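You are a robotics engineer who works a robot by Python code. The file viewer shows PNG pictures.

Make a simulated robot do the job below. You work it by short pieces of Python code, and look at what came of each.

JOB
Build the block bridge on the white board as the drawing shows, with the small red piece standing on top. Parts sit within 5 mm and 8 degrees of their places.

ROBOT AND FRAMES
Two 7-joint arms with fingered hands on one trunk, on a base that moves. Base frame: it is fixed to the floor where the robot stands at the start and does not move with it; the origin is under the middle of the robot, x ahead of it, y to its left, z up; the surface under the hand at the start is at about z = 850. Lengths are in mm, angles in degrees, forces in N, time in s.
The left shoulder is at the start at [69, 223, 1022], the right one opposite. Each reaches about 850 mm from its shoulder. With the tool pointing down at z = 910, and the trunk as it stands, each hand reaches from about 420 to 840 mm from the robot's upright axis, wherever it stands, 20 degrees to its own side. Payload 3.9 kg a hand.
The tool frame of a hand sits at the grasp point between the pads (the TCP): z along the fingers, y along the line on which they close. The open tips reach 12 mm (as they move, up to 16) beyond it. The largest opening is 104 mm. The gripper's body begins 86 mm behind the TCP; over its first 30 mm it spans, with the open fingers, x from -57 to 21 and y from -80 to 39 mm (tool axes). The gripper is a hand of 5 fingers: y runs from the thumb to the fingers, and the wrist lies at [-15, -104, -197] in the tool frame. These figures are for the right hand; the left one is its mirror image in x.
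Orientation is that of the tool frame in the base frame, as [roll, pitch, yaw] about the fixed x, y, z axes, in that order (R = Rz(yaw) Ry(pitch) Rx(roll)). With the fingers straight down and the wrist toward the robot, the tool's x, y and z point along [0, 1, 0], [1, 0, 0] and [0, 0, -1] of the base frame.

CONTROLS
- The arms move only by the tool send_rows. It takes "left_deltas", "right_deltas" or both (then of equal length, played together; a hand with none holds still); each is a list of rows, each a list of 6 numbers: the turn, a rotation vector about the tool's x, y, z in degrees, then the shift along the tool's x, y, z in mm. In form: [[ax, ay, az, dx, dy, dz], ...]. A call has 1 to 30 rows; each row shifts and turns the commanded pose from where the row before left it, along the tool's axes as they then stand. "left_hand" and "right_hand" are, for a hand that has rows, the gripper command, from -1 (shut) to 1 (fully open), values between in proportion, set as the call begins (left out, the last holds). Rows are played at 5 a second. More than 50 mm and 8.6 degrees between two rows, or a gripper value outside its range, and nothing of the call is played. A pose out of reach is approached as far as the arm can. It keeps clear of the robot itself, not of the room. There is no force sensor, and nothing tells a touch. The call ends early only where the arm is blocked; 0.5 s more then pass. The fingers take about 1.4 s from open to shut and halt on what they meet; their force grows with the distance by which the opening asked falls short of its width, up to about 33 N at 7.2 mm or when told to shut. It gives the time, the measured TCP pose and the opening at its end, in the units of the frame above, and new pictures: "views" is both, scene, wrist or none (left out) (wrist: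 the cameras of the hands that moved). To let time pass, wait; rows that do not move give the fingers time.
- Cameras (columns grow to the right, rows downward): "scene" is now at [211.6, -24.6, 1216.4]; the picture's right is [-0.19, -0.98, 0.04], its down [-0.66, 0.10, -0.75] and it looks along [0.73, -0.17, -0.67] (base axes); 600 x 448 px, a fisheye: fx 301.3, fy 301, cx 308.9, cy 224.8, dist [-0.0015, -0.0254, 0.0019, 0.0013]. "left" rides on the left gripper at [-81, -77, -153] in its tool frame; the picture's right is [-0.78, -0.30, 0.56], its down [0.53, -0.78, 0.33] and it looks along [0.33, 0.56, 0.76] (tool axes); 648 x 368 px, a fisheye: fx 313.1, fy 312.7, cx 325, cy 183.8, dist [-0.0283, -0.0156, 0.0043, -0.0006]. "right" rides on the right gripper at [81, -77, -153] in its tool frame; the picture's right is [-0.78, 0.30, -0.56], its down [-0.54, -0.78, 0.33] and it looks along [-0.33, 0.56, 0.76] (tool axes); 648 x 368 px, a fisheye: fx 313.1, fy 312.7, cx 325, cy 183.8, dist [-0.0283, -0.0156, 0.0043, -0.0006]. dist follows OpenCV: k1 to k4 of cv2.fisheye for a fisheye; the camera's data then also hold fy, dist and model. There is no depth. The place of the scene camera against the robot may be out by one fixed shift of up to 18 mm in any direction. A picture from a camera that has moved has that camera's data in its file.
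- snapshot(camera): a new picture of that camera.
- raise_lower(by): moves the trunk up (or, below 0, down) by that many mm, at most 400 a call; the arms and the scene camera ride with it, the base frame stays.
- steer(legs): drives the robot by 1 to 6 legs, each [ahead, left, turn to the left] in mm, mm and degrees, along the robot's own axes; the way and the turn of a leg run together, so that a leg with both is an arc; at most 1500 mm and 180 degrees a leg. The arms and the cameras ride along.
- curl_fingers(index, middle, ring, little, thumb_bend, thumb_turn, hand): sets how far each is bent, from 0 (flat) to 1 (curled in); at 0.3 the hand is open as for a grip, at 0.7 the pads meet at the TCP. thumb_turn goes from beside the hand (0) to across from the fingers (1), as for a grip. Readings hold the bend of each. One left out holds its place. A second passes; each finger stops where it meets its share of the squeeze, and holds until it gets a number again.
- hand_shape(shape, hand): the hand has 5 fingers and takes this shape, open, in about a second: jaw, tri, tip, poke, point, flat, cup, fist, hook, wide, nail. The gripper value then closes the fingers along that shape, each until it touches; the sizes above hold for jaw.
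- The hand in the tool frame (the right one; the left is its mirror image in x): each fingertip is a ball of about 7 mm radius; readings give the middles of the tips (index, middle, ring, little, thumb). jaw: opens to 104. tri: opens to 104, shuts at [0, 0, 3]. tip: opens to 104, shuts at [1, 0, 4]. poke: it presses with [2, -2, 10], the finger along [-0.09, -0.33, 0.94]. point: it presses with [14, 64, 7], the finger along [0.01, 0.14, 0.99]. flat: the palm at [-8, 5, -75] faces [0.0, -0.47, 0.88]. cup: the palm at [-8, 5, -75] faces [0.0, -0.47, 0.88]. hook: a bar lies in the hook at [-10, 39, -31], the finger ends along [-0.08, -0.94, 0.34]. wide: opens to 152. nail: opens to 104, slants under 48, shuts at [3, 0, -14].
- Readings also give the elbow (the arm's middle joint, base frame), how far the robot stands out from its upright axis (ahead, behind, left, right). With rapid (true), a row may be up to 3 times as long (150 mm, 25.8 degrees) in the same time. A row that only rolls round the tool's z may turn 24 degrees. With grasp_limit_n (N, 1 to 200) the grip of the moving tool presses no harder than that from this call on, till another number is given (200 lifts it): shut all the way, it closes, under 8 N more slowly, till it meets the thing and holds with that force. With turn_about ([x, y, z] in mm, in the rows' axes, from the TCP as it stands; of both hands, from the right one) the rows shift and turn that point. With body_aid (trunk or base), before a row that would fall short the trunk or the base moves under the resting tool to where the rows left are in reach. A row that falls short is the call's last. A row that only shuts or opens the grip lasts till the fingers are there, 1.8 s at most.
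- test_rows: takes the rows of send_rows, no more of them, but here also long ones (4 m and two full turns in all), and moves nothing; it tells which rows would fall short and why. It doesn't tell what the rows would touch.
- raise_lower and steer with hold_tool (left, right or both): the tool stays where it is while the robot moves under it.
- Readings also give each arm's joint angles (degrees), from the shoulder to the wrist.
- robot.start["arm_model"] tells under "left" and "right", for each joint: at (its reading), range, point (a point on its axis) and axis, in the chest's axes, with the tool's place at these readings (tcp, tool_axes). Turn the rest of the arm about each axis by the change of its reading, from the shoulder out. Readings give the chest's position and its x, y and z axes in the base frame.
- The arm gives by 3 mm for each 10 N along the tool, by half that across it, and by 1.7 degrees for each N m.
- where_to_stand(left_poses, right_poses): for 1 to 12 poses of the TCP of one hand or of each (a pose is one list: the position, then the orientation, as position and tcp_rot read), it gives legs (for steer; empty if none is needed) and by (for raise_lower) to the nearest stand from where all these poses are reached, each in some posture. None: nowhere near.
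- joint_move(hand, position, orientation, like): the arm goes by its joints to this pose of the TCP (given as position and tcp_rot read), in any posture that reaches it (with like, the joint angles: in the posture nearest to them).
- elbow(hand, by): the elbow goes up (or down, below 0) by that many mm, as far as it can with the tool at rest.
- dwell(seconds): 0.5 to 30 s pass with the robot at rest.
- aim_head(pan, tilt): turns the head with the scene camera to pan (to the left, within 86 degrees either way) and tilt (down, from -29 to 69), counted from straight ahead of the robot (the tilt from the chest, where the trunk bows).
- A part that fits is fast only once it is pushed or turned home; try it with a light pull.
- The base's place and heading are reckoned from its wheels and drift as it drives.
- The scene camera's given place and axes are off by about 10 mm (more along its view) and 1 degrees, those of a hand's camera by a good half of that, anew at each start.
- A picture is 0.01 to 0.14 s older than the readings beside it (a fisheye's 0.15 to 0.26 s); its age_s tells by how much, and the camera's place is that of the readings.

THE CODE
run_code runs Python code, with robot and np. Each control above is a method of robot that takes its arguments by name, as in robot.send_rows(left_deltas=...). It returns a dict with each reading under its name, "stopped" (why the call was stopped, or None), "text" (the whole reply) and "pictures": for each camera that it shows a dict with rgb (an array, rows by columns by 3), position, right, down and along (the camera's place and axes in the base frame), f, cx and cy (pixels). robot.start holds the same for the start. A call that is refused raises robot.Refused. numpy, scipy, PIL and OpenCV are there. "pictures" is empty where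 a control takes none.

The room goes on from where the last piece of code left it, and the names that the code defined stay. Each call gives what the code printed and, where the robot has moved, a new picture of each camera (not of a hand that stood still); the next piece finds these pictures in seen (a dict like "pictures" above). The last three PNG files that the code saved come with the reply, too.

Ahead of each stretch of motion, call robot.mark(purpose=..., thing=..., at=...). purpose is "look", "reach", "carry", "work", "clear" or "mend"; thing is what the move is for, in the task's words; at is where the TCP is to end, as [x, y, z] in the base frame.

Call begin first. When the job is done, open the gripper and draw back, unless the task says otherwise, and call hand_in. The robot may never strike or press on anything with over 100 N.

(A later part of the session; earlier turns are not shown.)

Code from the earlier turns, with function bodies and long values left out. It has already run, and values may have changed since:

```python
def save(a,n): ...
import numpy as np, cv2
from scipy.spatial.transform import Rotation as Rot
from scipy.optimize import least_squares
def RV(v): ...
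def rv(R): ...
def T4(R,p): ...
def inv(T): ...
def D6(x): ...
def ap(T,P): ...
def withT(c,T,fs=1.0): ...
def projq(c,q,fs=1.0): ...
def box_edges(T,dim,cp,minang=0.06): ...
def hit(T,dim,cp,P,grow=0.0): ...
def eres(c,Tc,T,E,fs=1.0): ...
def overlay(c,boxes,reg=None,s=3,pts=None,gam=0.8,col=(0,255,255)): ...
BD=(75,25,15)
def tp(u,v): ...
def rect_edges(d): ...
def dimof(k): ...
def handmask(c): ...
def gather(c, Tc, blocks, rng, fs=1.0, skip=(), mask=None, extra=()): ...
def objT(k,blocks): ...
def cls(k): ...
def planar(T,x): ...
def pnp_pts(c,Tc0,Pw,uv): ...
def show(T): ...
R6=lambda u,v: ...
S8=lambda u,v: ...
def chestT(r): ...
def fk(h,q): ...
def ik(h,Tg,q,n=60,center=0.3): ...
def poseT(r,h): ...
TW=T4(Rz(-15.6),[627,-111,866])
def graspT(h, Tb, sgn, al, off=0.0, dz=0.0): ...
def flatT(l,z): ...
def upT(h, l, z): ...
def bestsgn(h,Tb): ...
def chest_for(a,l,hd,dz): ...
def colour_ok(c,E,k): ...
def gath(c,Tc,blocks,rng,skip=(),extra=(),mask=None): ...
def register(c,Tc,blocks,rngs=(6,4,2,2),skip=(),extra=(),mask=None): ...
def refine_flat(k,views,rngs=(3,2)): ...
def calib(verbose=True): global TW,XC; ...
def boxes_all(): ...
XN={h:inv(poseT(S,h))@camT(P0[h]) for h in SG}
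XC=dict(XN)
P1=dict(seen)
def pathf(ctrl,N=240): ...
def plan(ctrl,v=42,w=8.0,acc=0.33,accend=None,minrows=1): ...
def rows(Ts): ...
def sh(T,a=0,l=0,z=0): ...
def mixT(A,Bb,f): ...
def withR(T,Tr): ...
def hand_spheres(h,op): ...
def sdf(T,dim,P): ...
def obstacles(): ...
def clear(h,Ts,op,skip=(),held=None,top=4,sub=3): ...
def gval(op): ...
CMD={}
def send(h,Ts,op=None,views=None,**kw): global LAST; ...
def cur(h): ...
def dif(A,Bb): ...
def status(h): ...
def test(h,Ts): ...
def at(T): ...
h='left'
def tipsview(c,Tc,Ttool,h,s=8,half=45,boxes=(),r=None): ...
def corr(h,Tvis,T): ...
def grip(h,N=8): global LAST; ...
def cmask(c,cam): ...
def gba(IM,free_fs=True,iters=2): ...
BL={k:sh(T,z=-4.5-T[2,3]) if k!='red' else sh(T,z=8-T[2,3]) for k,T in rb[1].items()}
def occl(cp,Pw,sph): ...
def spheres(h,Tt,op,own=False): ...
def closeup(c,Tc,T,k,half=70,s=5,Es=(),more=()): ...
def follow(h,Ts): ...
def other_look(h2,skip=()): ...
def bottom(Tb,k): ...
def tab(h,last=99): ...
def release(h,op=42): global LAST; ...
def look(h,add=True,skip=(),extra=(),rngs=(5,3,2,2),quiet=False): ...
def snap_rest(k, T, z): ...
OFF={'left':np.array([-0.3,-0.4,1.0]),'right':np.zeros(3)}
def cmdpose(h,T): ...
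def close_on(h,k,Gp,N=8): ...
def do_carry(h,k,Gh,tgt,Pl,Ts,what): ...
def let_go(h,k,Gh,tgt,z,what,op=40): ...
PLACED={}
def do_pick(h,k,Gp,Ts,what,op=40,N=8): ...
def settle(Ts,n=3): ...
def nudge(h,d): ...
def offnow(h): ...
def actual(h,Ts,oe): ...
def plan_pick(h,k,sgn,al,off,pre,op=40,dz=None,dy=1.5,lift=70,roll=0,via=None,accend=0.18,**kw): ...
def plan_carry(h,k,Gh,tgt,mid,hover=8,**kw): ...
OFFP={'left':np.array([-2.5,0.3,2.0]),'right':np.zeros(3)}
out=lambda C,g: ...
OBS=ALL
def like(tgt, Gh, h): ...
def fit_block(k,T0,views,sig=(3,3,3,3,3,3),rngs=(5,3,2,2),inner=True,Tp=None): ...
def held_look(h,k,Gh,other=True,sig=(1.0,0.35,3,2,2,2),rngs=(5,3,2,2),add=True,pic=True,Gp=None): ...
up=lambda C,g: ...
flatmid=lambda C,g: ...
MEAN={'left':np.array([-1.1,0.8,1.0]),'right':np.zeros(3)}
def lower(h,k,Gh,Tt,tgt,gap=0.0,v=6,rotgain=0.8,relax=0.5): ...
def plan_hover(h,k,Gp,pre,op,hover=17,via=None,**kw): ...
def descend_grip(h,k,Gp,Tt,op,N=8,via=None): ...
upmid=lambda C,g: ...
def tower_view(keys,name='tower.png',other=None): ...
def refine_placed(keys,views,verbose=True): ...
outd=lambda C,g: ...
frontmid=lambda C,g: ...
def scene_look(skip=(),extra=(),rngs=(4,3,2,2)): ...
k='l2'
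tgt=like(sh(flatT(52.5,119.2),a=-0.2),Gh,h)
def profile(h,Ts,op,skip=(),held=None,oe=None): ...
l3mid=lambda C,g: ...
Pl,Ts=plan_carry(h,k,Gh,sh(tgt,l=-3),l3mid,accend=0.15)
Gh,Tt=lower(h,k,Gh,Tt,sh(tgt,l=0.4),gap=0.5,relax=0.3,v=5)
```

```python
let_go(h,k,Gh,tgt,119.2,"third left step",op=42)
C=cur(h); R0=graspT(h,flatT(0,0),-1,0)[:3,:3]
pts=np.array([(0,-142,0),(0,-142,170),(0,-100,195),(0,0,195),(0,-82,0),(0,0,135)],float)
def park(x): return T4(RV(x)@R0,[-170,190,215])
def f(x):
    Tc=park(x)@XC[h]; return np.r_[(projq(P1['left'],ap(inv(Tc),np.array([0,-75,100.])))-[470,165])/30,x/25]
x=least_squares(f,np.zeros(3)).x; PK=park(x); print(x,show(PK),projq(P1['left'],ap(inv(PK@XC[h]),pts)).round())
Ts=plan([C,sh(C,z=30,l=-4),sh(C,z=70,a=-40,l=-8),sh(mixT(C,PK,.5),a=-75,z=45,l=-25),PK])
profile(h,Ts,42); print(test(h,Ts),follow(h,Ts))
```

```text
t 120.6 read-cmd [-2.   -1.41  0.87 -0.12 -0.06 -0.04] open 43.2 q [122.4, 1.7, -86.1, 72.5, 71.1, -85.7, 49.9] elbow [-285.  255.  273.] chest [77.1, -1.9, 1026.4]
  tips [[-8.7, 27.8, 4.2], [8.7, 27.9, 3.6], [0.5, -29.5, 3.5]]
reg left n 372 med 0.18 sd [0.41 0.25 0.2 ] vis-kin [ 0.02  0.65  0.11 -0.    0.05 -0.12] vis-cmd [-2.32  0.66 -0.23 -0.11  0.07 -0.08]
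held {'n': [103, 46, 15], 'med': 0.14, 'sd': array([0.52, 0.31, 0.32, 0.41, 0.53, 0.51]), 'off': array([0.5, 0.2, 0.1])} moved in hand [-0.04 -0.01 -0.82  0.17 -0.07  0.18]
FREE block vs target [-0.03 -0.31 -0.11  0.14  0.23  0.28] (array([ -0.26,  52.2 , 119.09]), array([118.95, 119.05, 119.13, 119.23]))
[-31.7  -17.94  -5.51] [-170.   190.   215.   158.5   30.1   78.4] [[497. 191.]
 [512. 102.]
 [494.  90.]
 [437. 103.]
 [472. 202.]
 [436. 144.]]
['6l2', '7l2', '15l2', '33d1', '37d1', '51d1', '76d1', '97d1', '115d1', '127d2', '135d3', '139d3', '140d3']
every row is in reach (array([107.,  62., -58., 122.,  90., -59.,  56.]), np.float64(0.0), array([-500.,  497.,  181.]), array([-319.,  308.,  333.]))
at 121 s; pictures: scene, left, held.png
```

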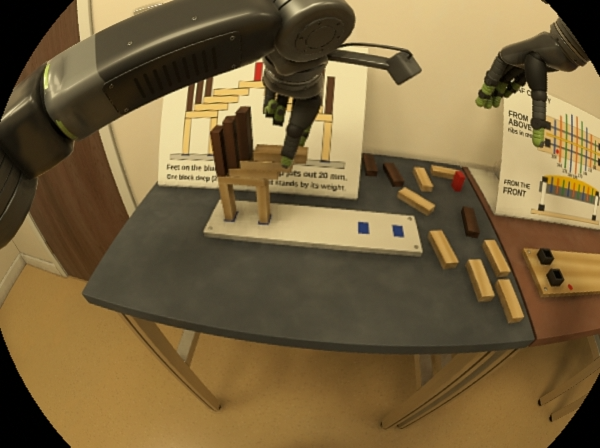

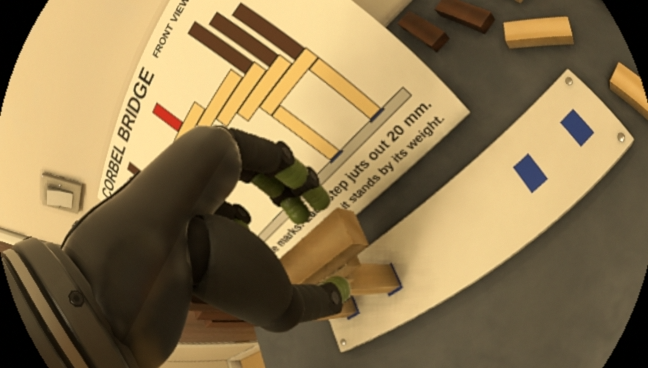

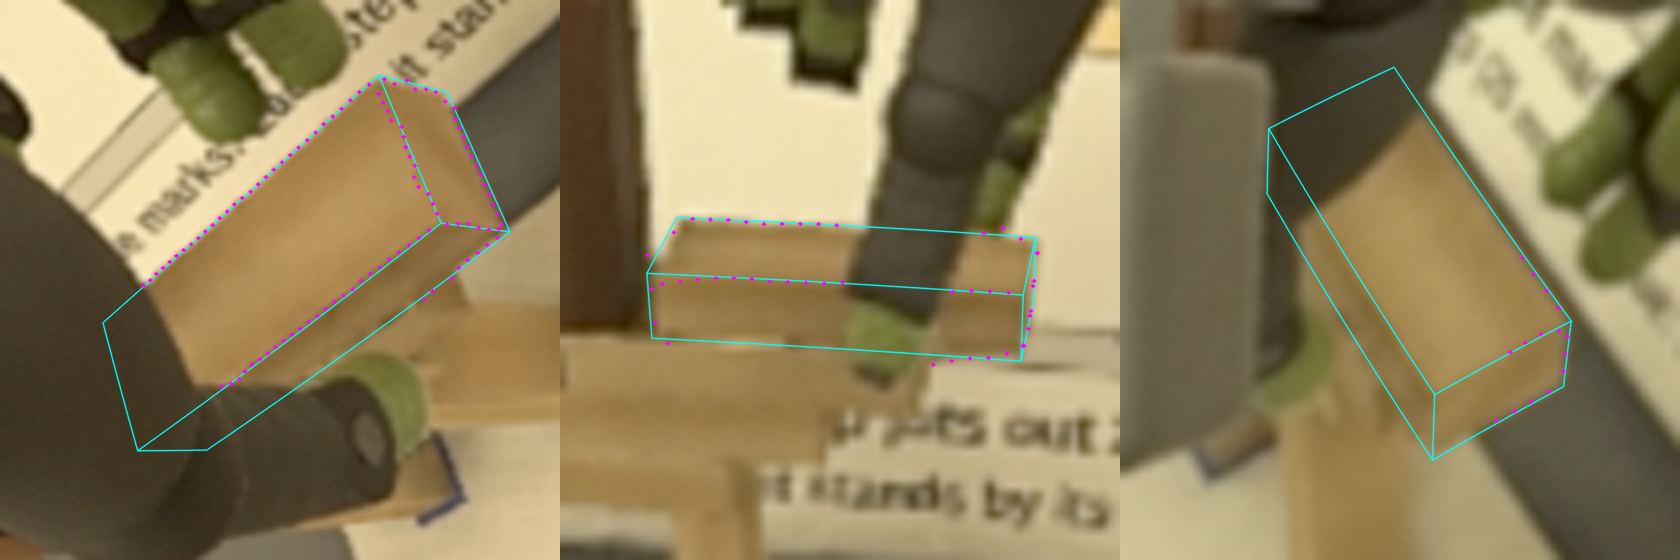

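```python
robot.mark(purpose="clear",thing="finished left half of the bridge",at=at(PK))
send(h,Ts); status(h)
h='right'; k='r1'
Gp=graspT(h,BL[k],1,12,17,7.5)
robot.mark(purpose="reach",thing="light block for the right inner leg",at=at(Gp))
LAST=robot.hand_shape(shape='tri',hand='right'); status(h)
lc,Tlc=other_look('left'); sc,Tsc=scene_look(); rc,Trc=other_look('right')
vs=[(lc,Tlc,[spheres('left',Tlc@inv(XC['left']),42,True)]),(sc,Tsc,[]),(rc,Trc,[])]
refine_placed(list(PLACED),vs)
save(overlay(withT(lc,Tlc),boxes_all(),(280,0,648,368),3),'a.png'); tower_view(list(PLACED))
```

```text
t 123.3 read-cmd [-1.12  0.8  -0.58 -0.27 -0.26  0.02] open 43.2 q [105.3, 62.5, -57.2, 122.4, 89.6, -58.9, 56.6] elbow [-505.  500.  179.] chest [75.4, -0.1, 1029.8]
  tips [[-8.7, 27.8, 4.2], [8.7, 27.9, 3.6], [0.5, -29.5, 3.5]]
t 124.2 read-cmd [-0.66 -0.38  0.38  0.01 -0.05 -0.03] open 101.9 q [104.8, 54.8, -37.2, 97.3, -107.3, 115.0, -150.2] elbow [-208. -447.  188.] chest [75.4, -0.2, 1029.9]
  tips [[9.4, 58.7, 2.7], [-8.3, 58.1, 4.2], [0.1, -58.7, 2.0]]
l5 [43, 41, 40] 0.21 shift [ 0.18  0.23 -0.12 -0.   -0.   -0.93] vs place [ 1.34 -0.13 -0.12 -0.   -0.    0.4 ]
l4 [47, 42, 28] 0.17 shift [-0.06  0.26 -0.07  0.    0.    2.12] vs place [ 0.63  0.58 -0.07  0.    0.    2.05]
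l1 [31, 29, 11] 0.28 shift [-0.14 -0.29 -0.04  0.   -0.   -0.48] vs place [ 0.15 -0.03 -0.34  0.   -0.   -1.29]
l6 [39, 38, 16] 0.68 shift [-1.86 -0.42 -0.19 -0.    0.    2.62] vs place [-1.78 -0.28 -0.79 -0.    0.    0.95]
l3 [28, 31, 8] 0.23 shift [ 0.16 -1.06  0.09  0.    0.   -0.56] vs place [-0.93 -0.44 -0.11  0.    0.   -0.92]
d1 [61, 61, 12] 0.18 shift [-0.52 -0.22 -0.09  0.01 -0.   -1.03] vs place [-2.18 -0.69  0.31  0.02  0.   -1.05]
d2 [57, 42, 6] 0.18 shift [-0.62  0.48 -0.22  0.   -0.    1.73] vs place [-1.06  0.72 -0.15  0.   -0.    5.24]
d3 [67, 45] 0.18 shift [-0.39  0.1  -0.12  0.   -0.    0.03] vs place [-1.02 -0.07 -0.12  0.   -0.   -0.38]
l2 [58, 64, 77] 0.12 shift [-0.21 -0.24  0.03  0.01 -0.    0.07] vs place [-0.24 -0.55  0.03  0.01 -0.    0.36]
at 124 s; pictures: scene, left, a.png, tower.png
```

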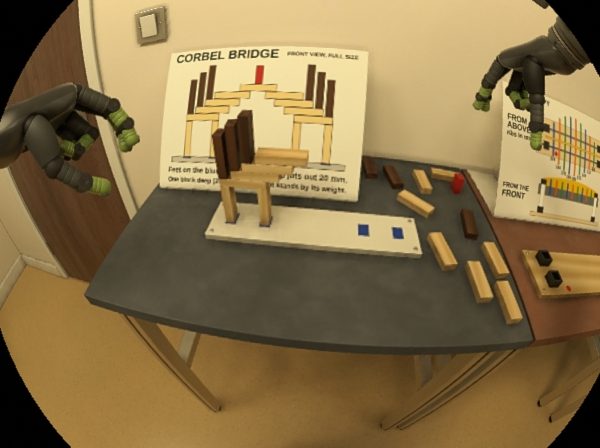

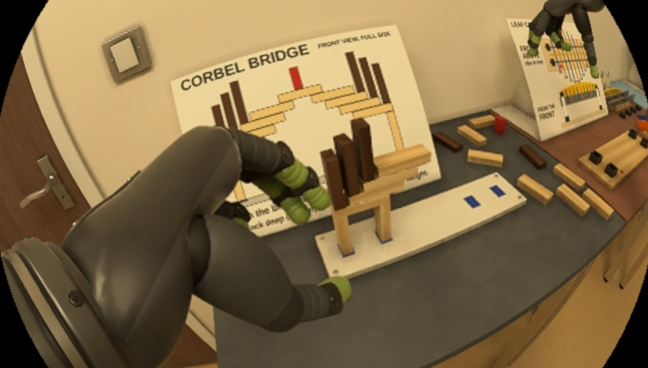

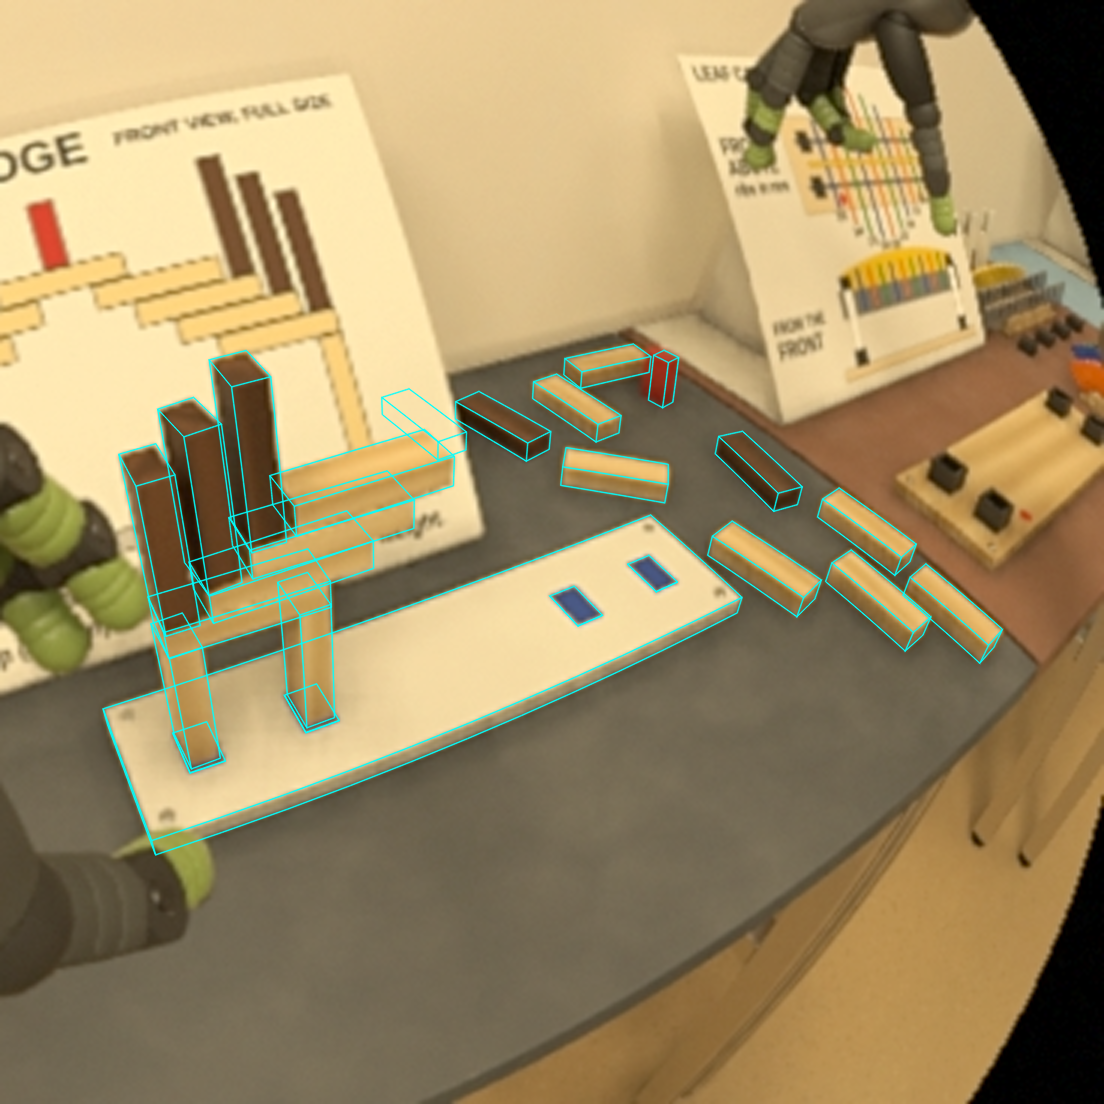

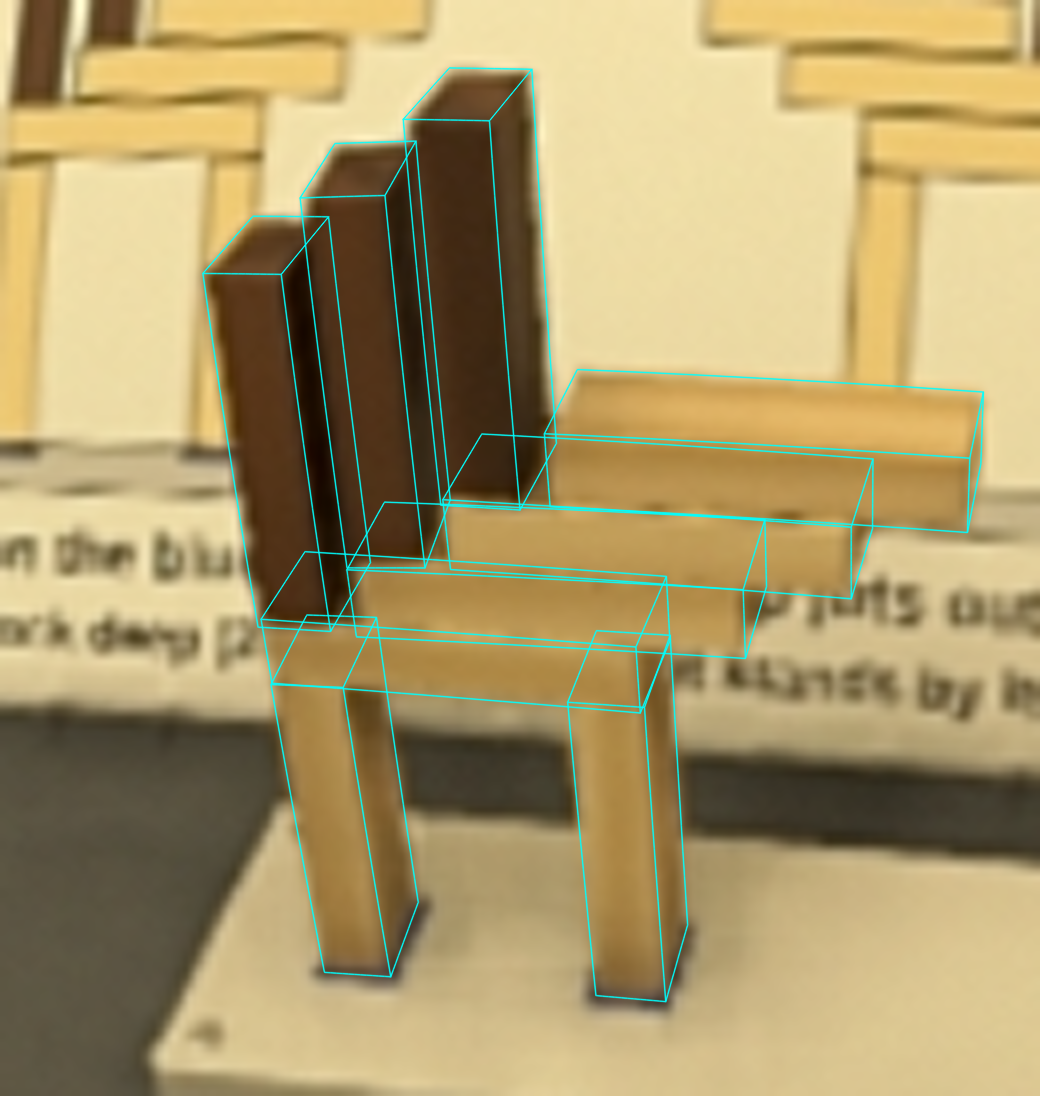

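```python
for kk in ['r1','r2','r3','r4','r5','r6','r7','d4','d5','d6']:
    for al,off in ([(12,17),(0,0)] if kk[0]=='r' else [(10,8)]):
        G_=graspT(h,BL[kk],bestsgn(h,BL[kk]),al,off,6.5+0.08*al)@T4(np.eye(3),[0,1,0])
        print(kk,al,show(G_),clear(h,[sh(G_,z=25),G_],38,skip=['table',kk],top=3))
ch=inv(TW)@chestT(LAST); q0=np.array(LAST[h+'_joint angles'])
def simjm(Tg,seed):
    q1,e,m,ps=ik(h,inv(ch)@Tg,seed,60); print('q1',q1.round(),e.round(2),m.round())
    Ts=[ch@fk(h,q0+(q1-q0)*f)[0] for f in np.linspace(0,1,21)]
    print([T[:3,3].round().astype(int).tolist() for T in Ts[::2]]); print(clear(h,Ts,100,top=3)); return q1
G1=graspT(h,BL['r1'],1,12,17,7.5)
for z in (110,170): q1=simjm(sh(G1,z=z),np.array([90,65,-55,95,100,-70,-60.]))
```

```text
r1 12 [ -46.  -222.1    3.  -180.    12.  -168.9] [(7.3, 'board', 'mid', 1.0), (9.6, 'r2', 'thumb', 1.0), (48.6, 'r3', 'thumb', 1.0)]
r1 0 [ -29.4 -218.8    2.  -180.     0.  -168.9] [(2.9, 'board', 'mid', 1.0), (26.9, 'r2', 'thumb', 1.0), (41.2, 'd4', 'thumb', 1.0)]
r2 12 [-110.  -274.3    3.  -180.    12.  -176.9] [(-1.5, 'r4', 'thumb', 1.0), (24.5, 'r3', 'thumb', 1.0), (32.3, 'r1', 'mid', 1.0)]
r2 0 [ -93.  -273.4    2.  -180.     0.  -176.9] [(0.6, 'r4', 'thumb', 1.0), (9.8, 'r3', 'thumb', 1.0), (15.3, 'r1', 'mid', 1.0)]
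r3 12 [ -59.  -326.7    3.   180.    12.  -174.6] [(4.7, 'r2', 'idx', 1.0), (20.4, 'r4', 'idx', 1.0), (34.8, 'jig', 'thumbK', 1.0)]
r3 0 [ -42.  -325.1    2.   180.     0.  -174.6] [(4.3, 'r2', 'idx', 1.0), (33.5, 'd4', 'lit', 1.0), (37.0, 'jig', 'thumbK', 1.0)]
r4 12 [-150.7 -321.1    3.  -180.    12.  -176.3] [(7.2, 'r2', 'mid', 1.0), (51.5, 'r3', 'lit', 1.0), (65.4, 'jig', 'thumbK', 1.0)]
r4 0 [-133.7 -320.     2.  -180.     0.  -176.3] [(-3.2, 'r2', 'mid', 1.0), (31.1, 'r3', 'lit', 1.0), (49.5, 'jig', 'thumbK', 1.0)]
r5 12 [ 109.6 -181.2    3.   180.    12.    46.9] [(13.2, 'panel', 'cam', 1.0), (14.8, 'r6', 'idx', 1.0), (17.4, 'd5', 'idx', 1.0)]
r5 0 [  97.9 -193.6    2.   180.     0.    46.9] [(14.2, 'r6', 'idx', 1.0), (23.4, 'board', 'thumb', 1.0), (35.3, 'd5', 'idx', 1.0)]
r6 12 [ 167.3 -225.9    3.   180.    12.  -176. ] [(11.2, 'd5', 'idx', 1.0), (21.8, 'red', 'thumbK', 1.0), (23.1, 'r5', 'idx', 1.0)]
r6 0 [ 184.2 -224.7    2.   180.     0.  -176. ] [(4.8, 'sign2', 'wrist', 1.0), (13.5, 'd5', 'idx', 1.0), (22.5, 'r7', 'thumb', 1.0)]
r7 12 [ 228.4 -278.9    3.  -180.    12.    86. ] [(10.1, 'wall', 'idx', 0.0), (21.7, 'red', 'thumb', 1.0), (29.9, 'r6', 'thumb', 1.0)]
r7 0 [ 227.2 -295.8    2.   180.     0.    86. ] [(3.5, 'red', 'thumb', 1.0), (11.8, 'wall', 'idx', 0.33), (29.4, 'sign2', 'body', 0.33)]
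d4 10 [  43.4 -297.4    2.8  180.    10.   171.5] [(33.4, 'r3', 'thumb', 1.0), (38.4, 'r5', 'mid', 1.0), (40.0, 'r1', 'idx', 1.0)]
d5 10 [ 180.8 -158.3    2.8 -180.    10.  -168.9] [(0.9, 'd6', 'mid', 1.0), (16.6, 'r6', 'thumb', 1.0), (41.5, 'panel', 'idx', 0.0)]
d6 10 [ 211.2 -106.5    2.8 -180.    10.  -176.5] [(-0.3, 'd5', 'thumb', 1.0), (0.5, 'foot', 'idx', 1.0), (7.1, 'panel', 'body', 0.0)]
q1 [106.  70. -68.  97. 120. -85. -57.] 0.0 30.0
[[-21, -252, 237], [-49, -157, 258], [-101, -92, 319], [-133, -76, 410], [-112, -105, 500], [-37, -158, 544], [61, -207, 515], [134, -234, 415], [140, -235, 283], [71, -224, 169], [-46, -223, 113]]
[(102.0, 'r2', 'thumb', 1.0), (102.5, 'board', 'idx', 1.0), (105.2, 'r3', 'thumb', 1.0)]
q1 [122.  67. -78.  91. 124. -90. -55.] 0.0 25.0
[[-21, -252, 237], [-50, -154, 266], [-103, -88, 335], [-136, -73, 435], [-115, -105, 531], [-39, -160, 580], [61, -211, 553], [133, -237, 457], [138, -235, 329], [69, -223, 222], [-46, -223, 173]]
[(120.7, 'wall', 'idx', 0.75), (144.5, 'panel', 'mid', 0.85), (149.0, 'sign2', 'thumb', 0.85)]
at 124 s; pictures: none, as the robot has not moved
```

```python
k='r4'
Gp=graspT(h,BL[k],1,12,17,7.5)@T4(np.eye(3),[0,0.5,0])
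Tg=sh(Gp,z=140); q1=simjm(Tg,np.array([90,75,-60,100,110,-70,-60.]))
Tw=TW@Tg
robot.mark(purpose="reach",thing="light block for the right inner leg",at=at(Gp))
try:
    LAST=robot.joint_move(hand='right',position=[float(x) for x in Tw[:3,3]],orientation=[float(x) for x in Rot.from_matrix(Tw[:3,:3]).as_euler('xyz',degrees=True)],like=[float(x) for x in q1])
    CMD[h]=Tw.copy(); print(LAST['stopped']); status(h)
except robot.Refused as e: print('refused',e)
```

```text
q1 [ 92.  94. -45. 111. 129. -91. -54.] 0.0 24.0
[[-21, -252, 237], [-54, -170, 261], [-111, -119, 327], [-150, -120, 423], [-140, -168, 514], [-78, -242, 558], [6, -309, 528], [63, -345, 429], [57, -347, 301], [-23, -330, 193], [-151, -322, 143]]
[(122.0, 'jig', 'thumb', 0.98), (131.3, 'r2', 'idx', 1.0), (135.2, 'r4', 'idx', 1.0)]
None
t 130.9 read-cmd [ 0.17  0.41 -0.28 -0.   -0.   -0.01] open 101.9 q [90.8, 94.3, -43.4, 111.3, 129.4, -91.0, -53.0] elbow [-383. -568.  174.] chest [75.1, -0.4, 1027.7]
  tips [[9.4, 58.7, 2.7], [-8.3, 58.1, 4.2], [-0.6, -60.2, 2.2]]
at 131 s; pictures: scene, right
```

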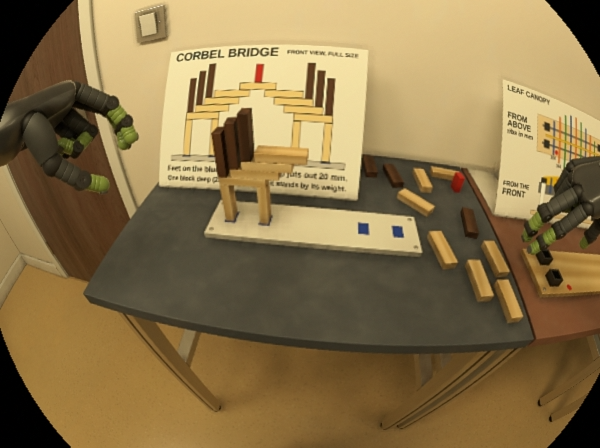

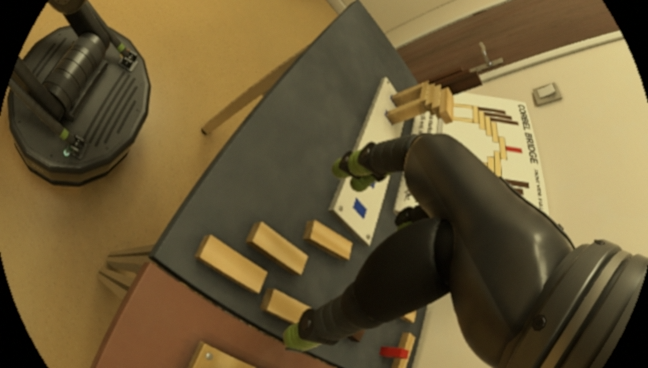

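```python
def calib_r(verbose=True):
    ob=[x for x in OBS if x['h']=='right']
    Ls=[np.linalg.cholesky(np.linalg.inv(o['cov']+np.diag([.12**2]*3+[0.7**2]*3))).T for o in ob]
    def f(x):
        out=[]
        for o,L in zip(ob,Ls):
            d=inv(o['Tc'])@inv(TW)@o['Tt']@XN['right']@D6(x); out.append(L@np.r_[rv(d[:3,:3]),d[:3,3]])
        return np.concatenate(out+[x/[.5,.5,.5,5,5,6]])
    r=least_squares(f,np.zeros(6),loss='soft_l1',f_scale=2); XC['right']=XN['right']@D6(r.x)
    if verbose:
        print('R',r.x)
        for o in ob: print('  ',dif(inv(TW)@o['Tt'],o['Tc']@inv(XC['right'])))
o=look(h,rngs=(8,5,3,2,2)); calib_r()
Tt=o['Tc']@inv(XC[h])
g=corr(h,Tt,Gp); hv=sh(g,z=20)
Ts=plan([cur(h),sh(hv,z=40),hv]); print(test(h,Ts))
send(h,settle(Ts),op=38); status(h)
o=look(h); calib_r(); Tt=o['Tc']@inv(XC[h]); print(dif(Gp,Tt))
sc,Tsc=scene_look(); lc,Tlc=other_look('left')
save(np.concatenate([tipsview(o['c'],o['Tc'],Tt,h,4,70),tipsview(sc,Tsc,Tt,h,10,28),tipsview(lc,Tlc,Tt,h,10,28)],1),'a.png')
```

```text
reg right n 276 med 0.18 sd [0.81 0.47 0.65] vis-kin [ 1.09  2.58  1.14 -0.08  0.21 -0.16] vis-cmd [ 1.49  2.53 -0.34  0.05  0.06 -0.21]
R [ 0.29  0.9  -0.25 -6.38 -2.46 -2.6 ]
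   [-1.19  0.33  0.05 -0.02 -0.14  0.05]
   [-2.14  0.58  0.14 -0.15  0.03  0.07]
   [ 0.58  1.34  1.01 -0.05  0.16 -0.1 ]
every row is in reach
t 133.0 read-cmd [ 0.11  0.58  1.06  0.08  0.02 -0.16] open 38.6 q [81.6, 105.0, -61.0, 120.1, 127.8, -68.7, -69.4] elbow [-438. -571.  192.] chest [74.9, -0.4, 1027.7]
  tips [[8.3, 24.8, 3.0], [-9.3, 26.3, 3.5], [-0.9, -26.2, 2.8]]
reg right n 242 med 0.31 sd [0.52 0.31 0.71] vis-kin [-0.22  3.74 -1.58  0.32 -0.55 -0.08] vis-cmd [ 0.56  2.93  0.41  0.21 -0.15 -0.26]
R [ 0.28  0.98 -0.27 -6.8  -3.28 -2.29]
   [-1.78 -0.29  0.08  0.05 -0.09  0.07]
   [-2.73 -0.03  0.17 -0.08  0.08  0.09]
   [ 1.04  0.63  1.13 -0.09  0.23 -0.09]
   [ 0.24  3.02 -1.46  0.28 -0.47 -0.07]
[ 0.05  0.93 21.    0.09 -0.09 -0.09]
at 133 s; pictures: scene, right, a.png
```

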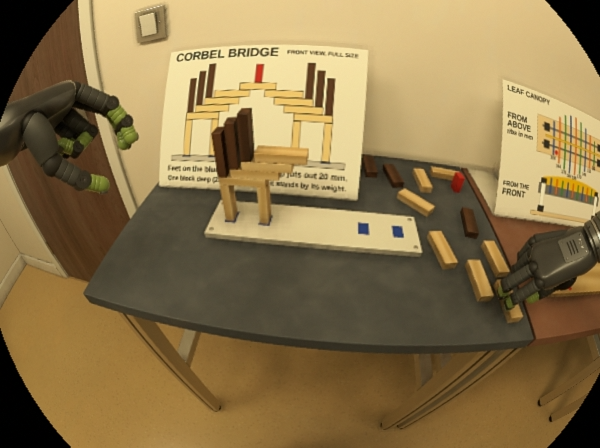

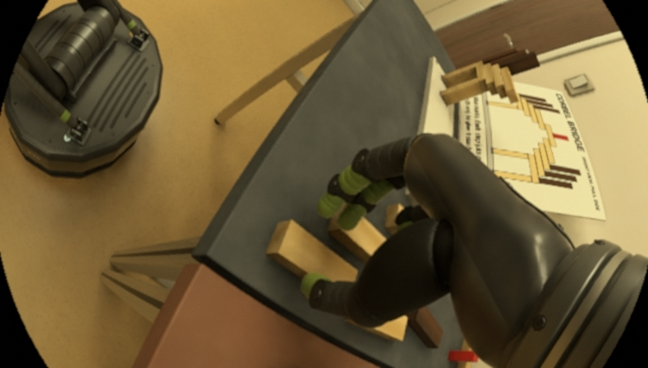

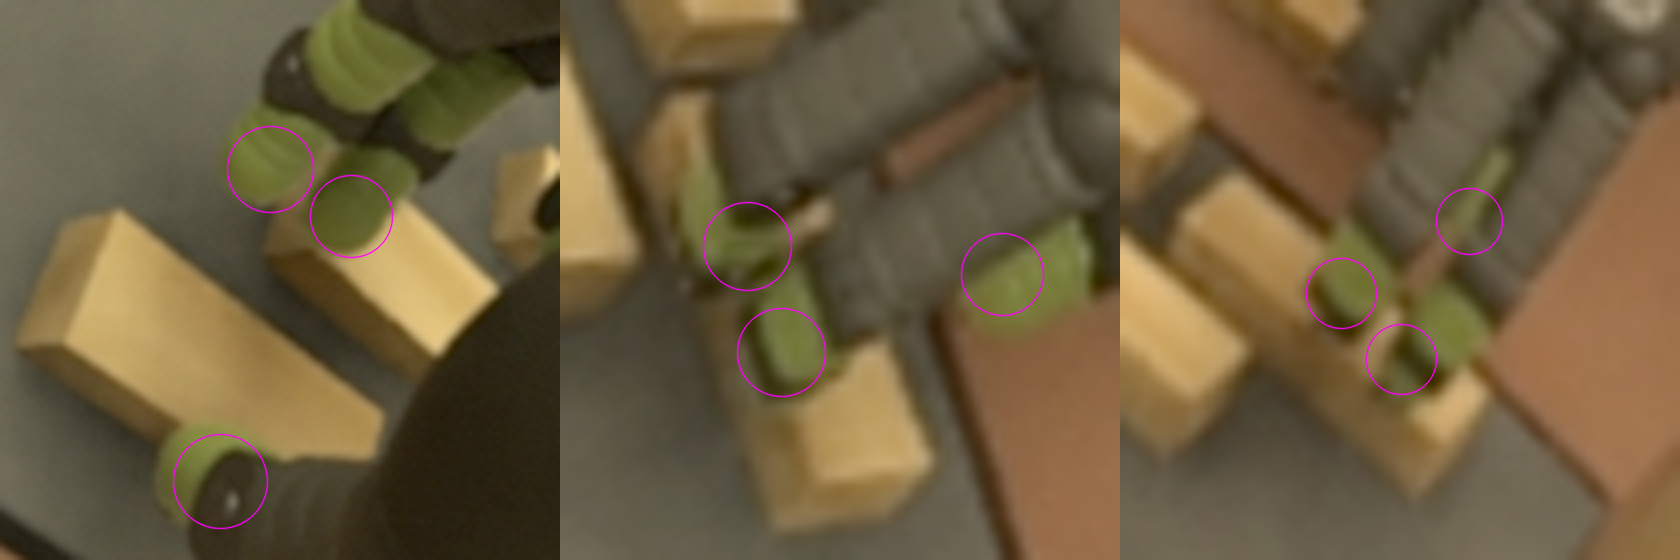

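```python
save(overlay(withT(o['c'],o['Tv']),boxes_all(),(200,30,560,368),4),'a.png')
Gh=descend_grip(h,k,sh(Gp,z=0.4,l=-0.5),Tt,None)
tgt=upT(h,-82.5,0)
OFF['right']=np.array([0.5,1.0,0.5]); OFFP['right']=np.array([-1.0,0.0,1.0]); MEAN['right']=np.array([0,0.5,0.5])
Pl,Ts=plan_carry(h,k,Gh,tgt,lambda C,g:[sh(C,z=45),sh(mixT(C,g,.55),z=70,l=-10),sh(g,z=55,l=-8),sh(g,z=30)],hover=12)
```

```text
t 134.5 read-cmd [-1.1   0.2   0.86  0.17 -0.07 -0.26] open 38.6 q [80.2, 105.9, -64.3, 120.7, 127.2, -65.3, -72.2] elbow [-443. -572.  195.] chest [74.9, -0.4, 1027.7]
  tips [[8.3, 24.8, 3.0], [-9.3, 26.3, 3.5], [-0.9, -26.2, 2.8]]
t 136.1 read-cmd [-1.13  0.3   0.86  0.17 -0.07 -0.26] open 18.7 q [80.2, 105.9, -64.3, 120.7, 127.2, -65.3, -72.2] elbow [-443. -572.  195.] chest [74.9, -0.4, 1027.7]
  tips [[9.0, 16.4, 4.1], [-7.6, 17.0, 3.8], [-0.1, -19.0, 3.1]]
reg right n 195 med 0.24 sd [1.   1.52 1.16] vis-kin [ 3.2   1.45 -0.15  0.25 -0.12  0.47] vis-cmd [ 1.87  0.98  0.62  0.24 -0.09 -0.17]
tool vs grasp [ 0.85 -1.24  0.09  0.07 -0.01  0.08]
{'n': [63], 'med': 0.28, 'sd': array([0.39, 0.1 , 0.38, 0.3 , 0.24, 0.3 ]), 'off': array([0.])} block moved [ 2.45 -1.85 -0.08 -0.11 -0.03  0.55] 
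 in hand [ -16.5   -0.8   11.8 -179.9   12.    -0.5] tips on block [[26.4, -17.4, 2.2], [10.2, -17.8, 6.0], [18.0, 18.1, 5.0]]
rows 20 place [   0.9  -90.6   56.1 -177.8  -78.    87.6] 
 clear [(10.1, 'r3', 'held', 0.0), (12.0, 'board', 'held', 1.0), (17.4, 'r2', 'held', 0.02), (18.1, 'r2', 'mid', 0.0), (21.4, 'table', 'held', 0.0), (26.4, 'board', 'lit', 1.0), (28.3, 'table', 'idx', 0.0)] 
 at place [(14.4, 'board', 'lit', 1.0), (17.6, 'r1', 'body', 1.0), (26.4, 'table', 'lit', 1.0)] 
 every row is in reach (array([ 121.,   73., -124.,  115.,  118.,    8.,   54.]), np.float64(0.0), array([-280., -516.,  183.]), array([-103., -286.,   94.]))
at 136 s; pictures: scene, right, a.png, grip.png
```

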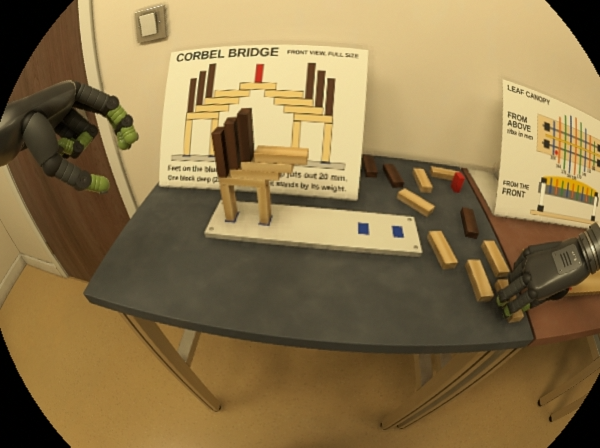

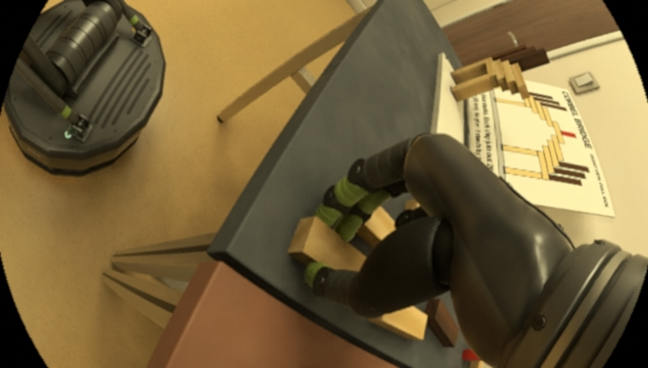

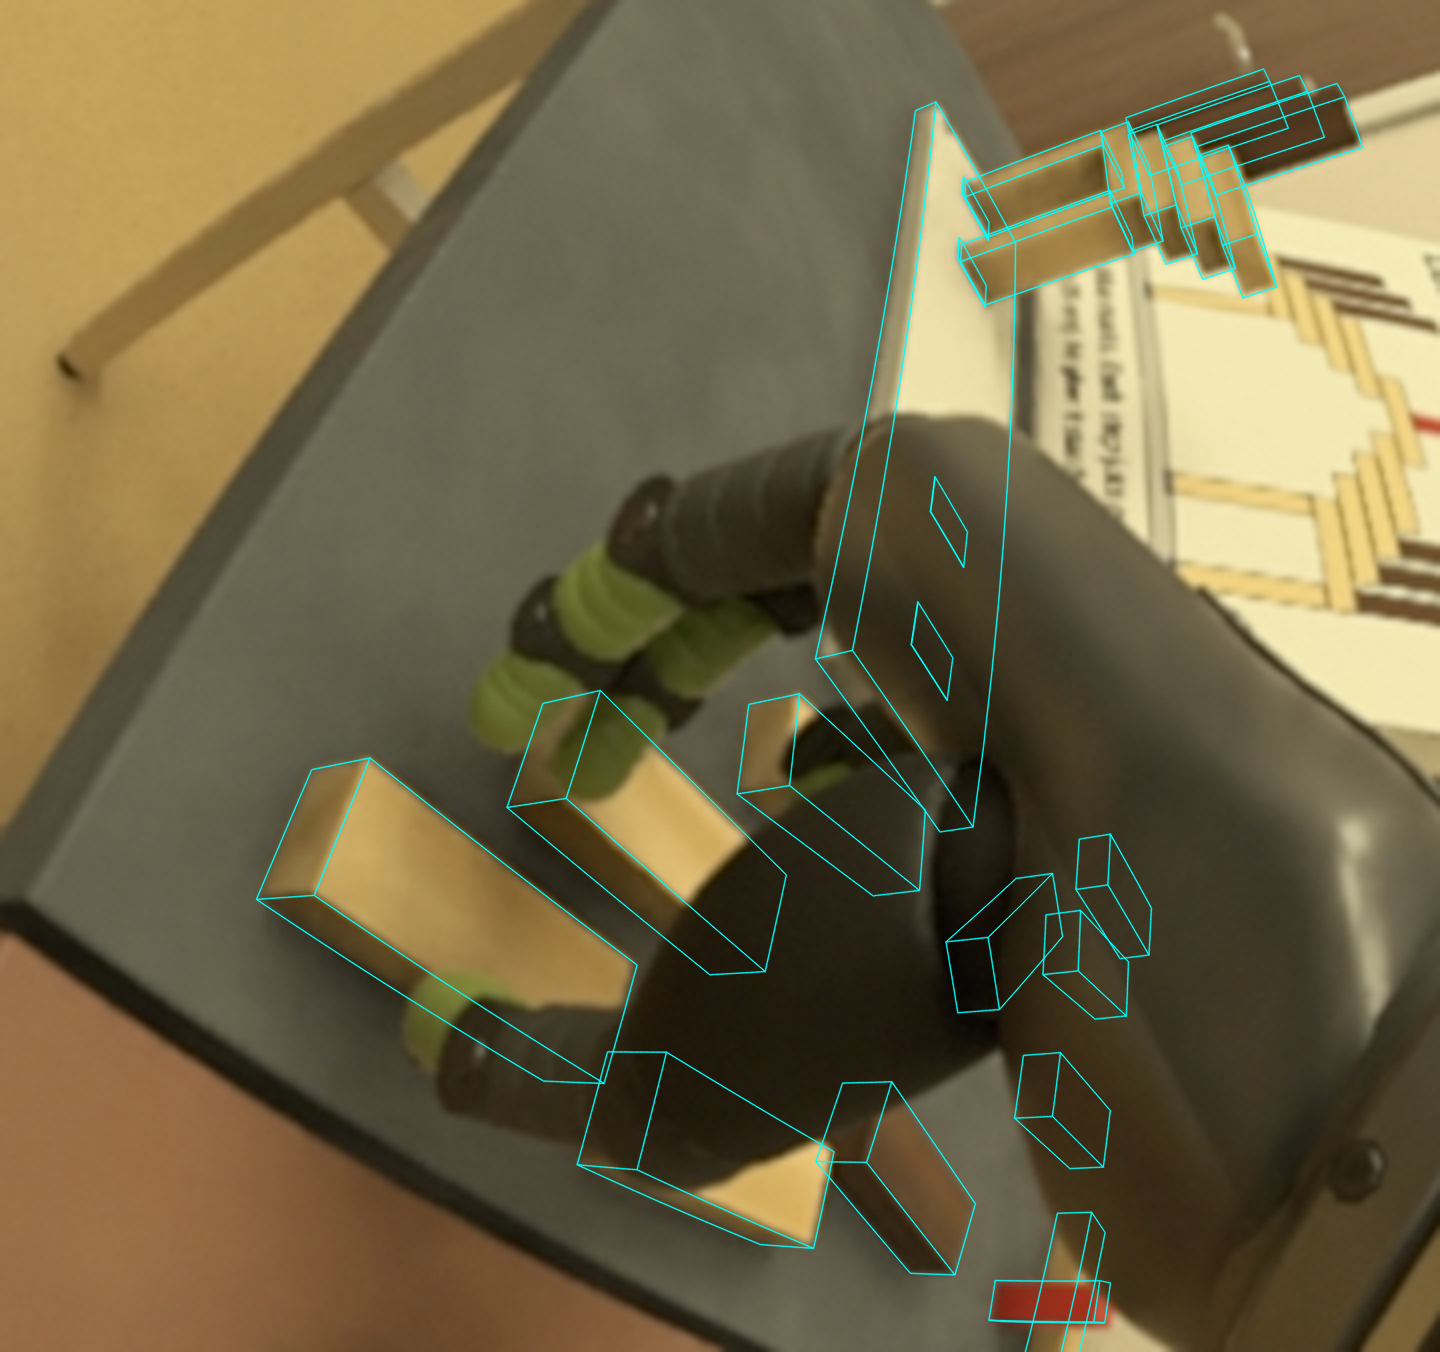

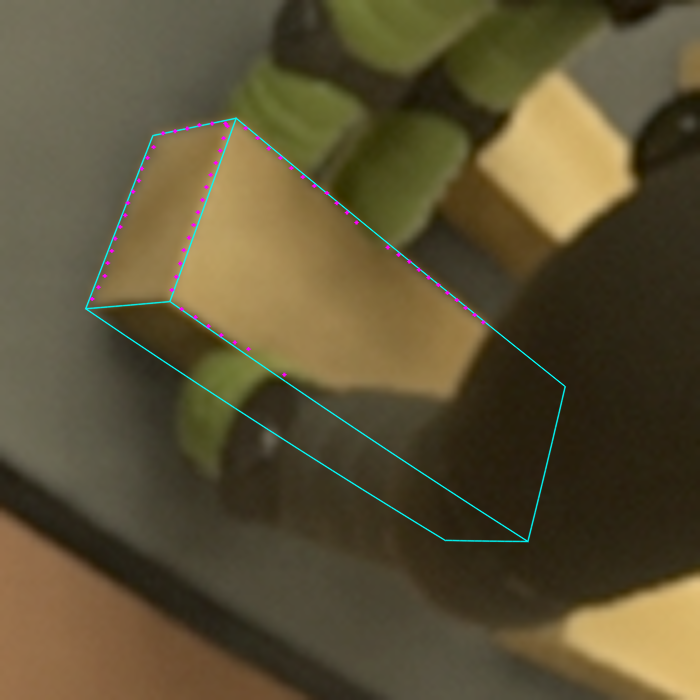

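```python
Pl,Ts=plan_carry(h,k,Gh,tgt,lambda C,g:[sh(C,z=45),sh(mixT(C,g,.55),z=70,l=-10),sh(g,z=58,l=-8),sh(g,z=33)],hover=15)
Gh,Tt=do_carry(h,k,Gh,tgt,Pl,Ts,"light block as the right inner leg"); print(show(Gh)); calib_r()
```

```text
rows 20 place [   0.9  -90.6   56.1 -177.8  -78.    87.6] 
 clear [(10.1, 'r3', 'held', 0.0), (15.0, 'board', 'held', 1.0), (17.4, 'r2', 'held', 0.02), (18.1, 'r2', 'mid', 0.0), (21.4, 'table', 'held', 0.0), (28.3, 'table', 'idx', 0.0), (29.4, 'board', 'lit', 1.0)] 
 at place [(14.4, 'board', 'lit', 1.0), (17.6, 'r1', 'body', 1.0), (26.4, 'table', 'lit', 1.0)] 
 every row is in reach (array([ 80.,  76., -77., 116.,  52.,  -6., 113.]), np.float64(0.0), array([-291., -523.,  125.]), array([-103., -286.,   97.]))
t 140.9 read-cmd [ 0.09  1.27  0.54  0.02  0.22 -0.02] open 18.4 q [75.2, 75.4, -71.0, 116.0, 56.5, -7.1, 108.1] elbow [-292. -525.  120.] chest [75.5, -0.2, 1029.3]
  tips [[9.0, 16.4, 4.1], [-8.4, 16.2, 4.0], [-0.1, -19.0, 3.1]]
reg right n 484 med 0.21 sd [0.37 0.23 0.11] vis-kin [-3.2   0.73 -2.87 -0.05 -0.2  -0.05] vis-cmd [-0.63  0.97 -0.91  0.05  0.17  0.11]
held {'n': [75, 46, 54], 'med': 0.17, 'sd': array([0.58, 0.26, 0.32, 0.46, 0.46, 0.33]), 'off': array([0.2, 0.1, 0.1])} moved in hand [-0.21  0.57 -0.25  0.43  0.47  0.63]
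block vs target [ 0.1   1.55 12.85  0.49  0.64  0.74] (array([ -0.32, -80.63,  12.85]), array([12.65, 12.78, 12.92, 13.05]))
[ -16.6   -1.    12.4 -179.2   12.4    0. ]
R [ 0.34  1.02 -0.31 -6.54 -2.53 -2.05]
   [-1.85  0.42  0.24  0.07 -0.02  0.01]
   [-2.8   0.68  0.33 -0.06  0.14  0.03]
   [ 0.31  0.71  1.14 -0.14  0.27 -0.16]
   [-0.49  3.1  -1.46  0.23 -0.44 -0.14]
   [ 2.47  1.52 -0.15  0.2  -0.08  0.4 ]
   [-3.07  0.73 -2.15 -0.01 -0.13 -0.01]
at 141 s; pictures: scene, right, held.png
```

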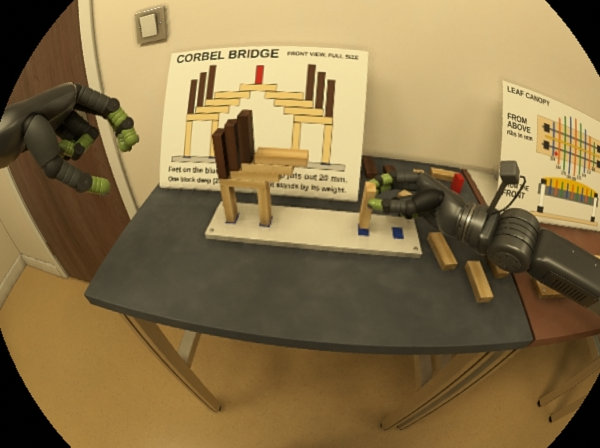

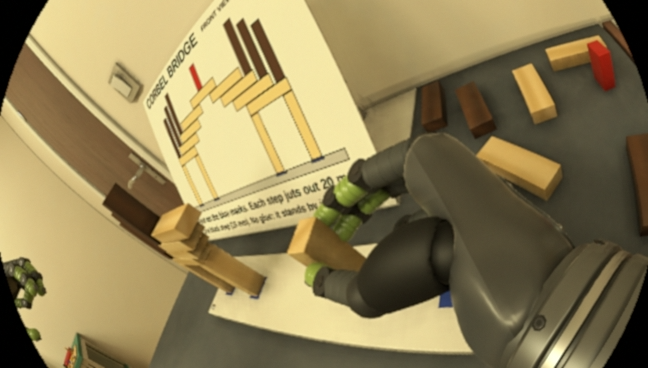

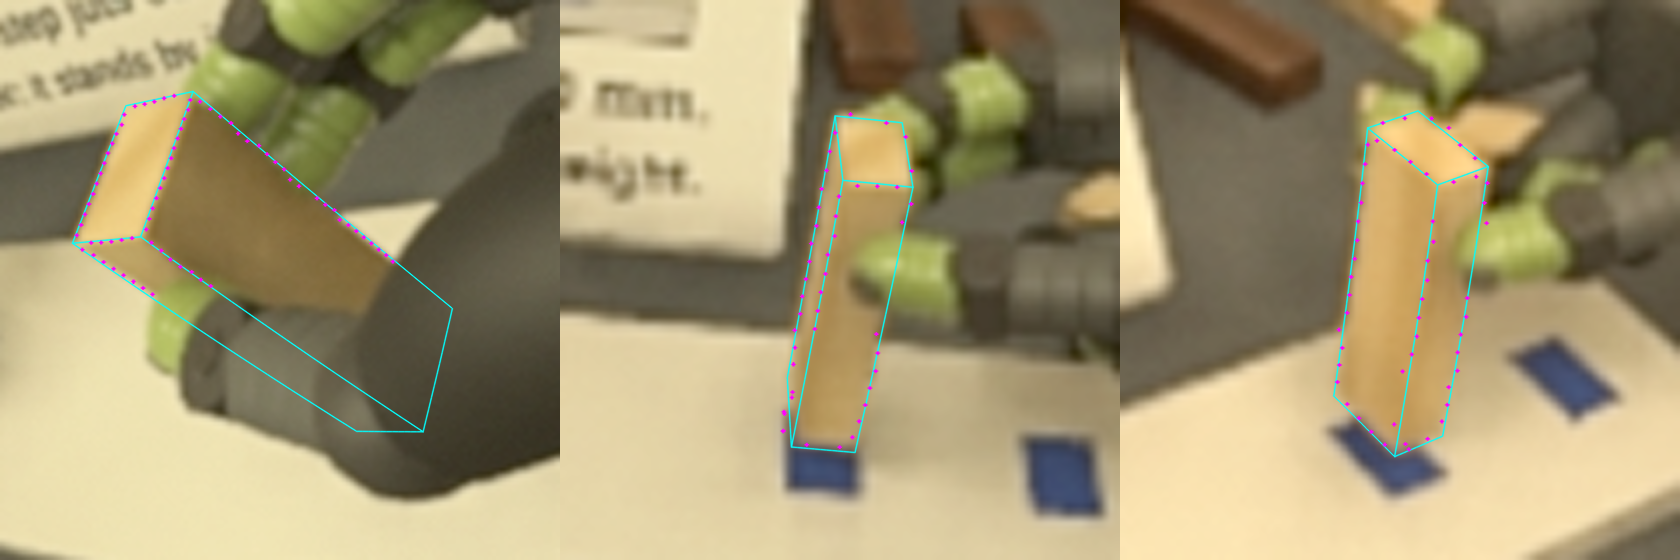

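```python
o,Tt,Tb=held_look(h,k,Gh,add=False,pic=False); Gh=inv(Tt)@Tb; print(dif(tgt,Tb))
Gh,Tt=lower(h,k,Gh,Tt,tgt,gap=0.3,relax=0.0)
```

```text
reg right n 486 med 0.20 sd [0.36 0.23 0.1 ] vis-kin [-3.06  0.71 -2.16 -0.01 -0.13 -0.01] vis-cmd [-0.49  0.95 -0.23  0.1   0.22  0.16]
held {'n': [75, 48, 52], 'med': 0.18, 'sd': array([0.6 , 0.26, 0.32, 0.46, 0.47, 0.33]), 'off': array([0.3, 0.1, 0.1])} moved in hand [-0.16  0.01 -0.67 -0.04 -0.01 -0.08]
[ 0.05  1.56 12.87  0.5   0.68  0.71]
t 142.6 read-cmd [ 0.72 -1.04  0.83 -0.    0.19  0.21] open 18.0 q [69.1, 75.1, -66.3, 115.9, 50.9, -7.0, 111.2] elbow [-297. -526.  109.] chest [75.5, -0.2, 1029.3]
  tips [[9.6, 17.5, 3.7], [-8.4, 16.2, 4.0], [0.8, -18.3, 2.8]]
reg right n 488 med 0.20 sd [0.41 0.23 0.09] vis-kin [-1.56  0.93 -2.56  0.09 -0.05 -0.03] vis-cmd [-0.24 -0.08  0.05  0.03  0.26  0.25]
held {'n': [77, 48, 54], 'med': 0.21, 'sd': array([0.6 , 0.26, 0.32, 0.51, 0.49, 0.33]), 'off': array([0.2, 0. , 0. ])} moved in hand [-0.34  0.05  0.41 -0.3   0.67  0.1 ]
block vs target [-0.11 -1.01  0.98 -0.27  0.84  0.33] (array([ -0.66, -83.69,   0.99]), array([0.77, 0.84, 1.14, 1.21]))
at 143 s; pictures: scene, right, held.png
```

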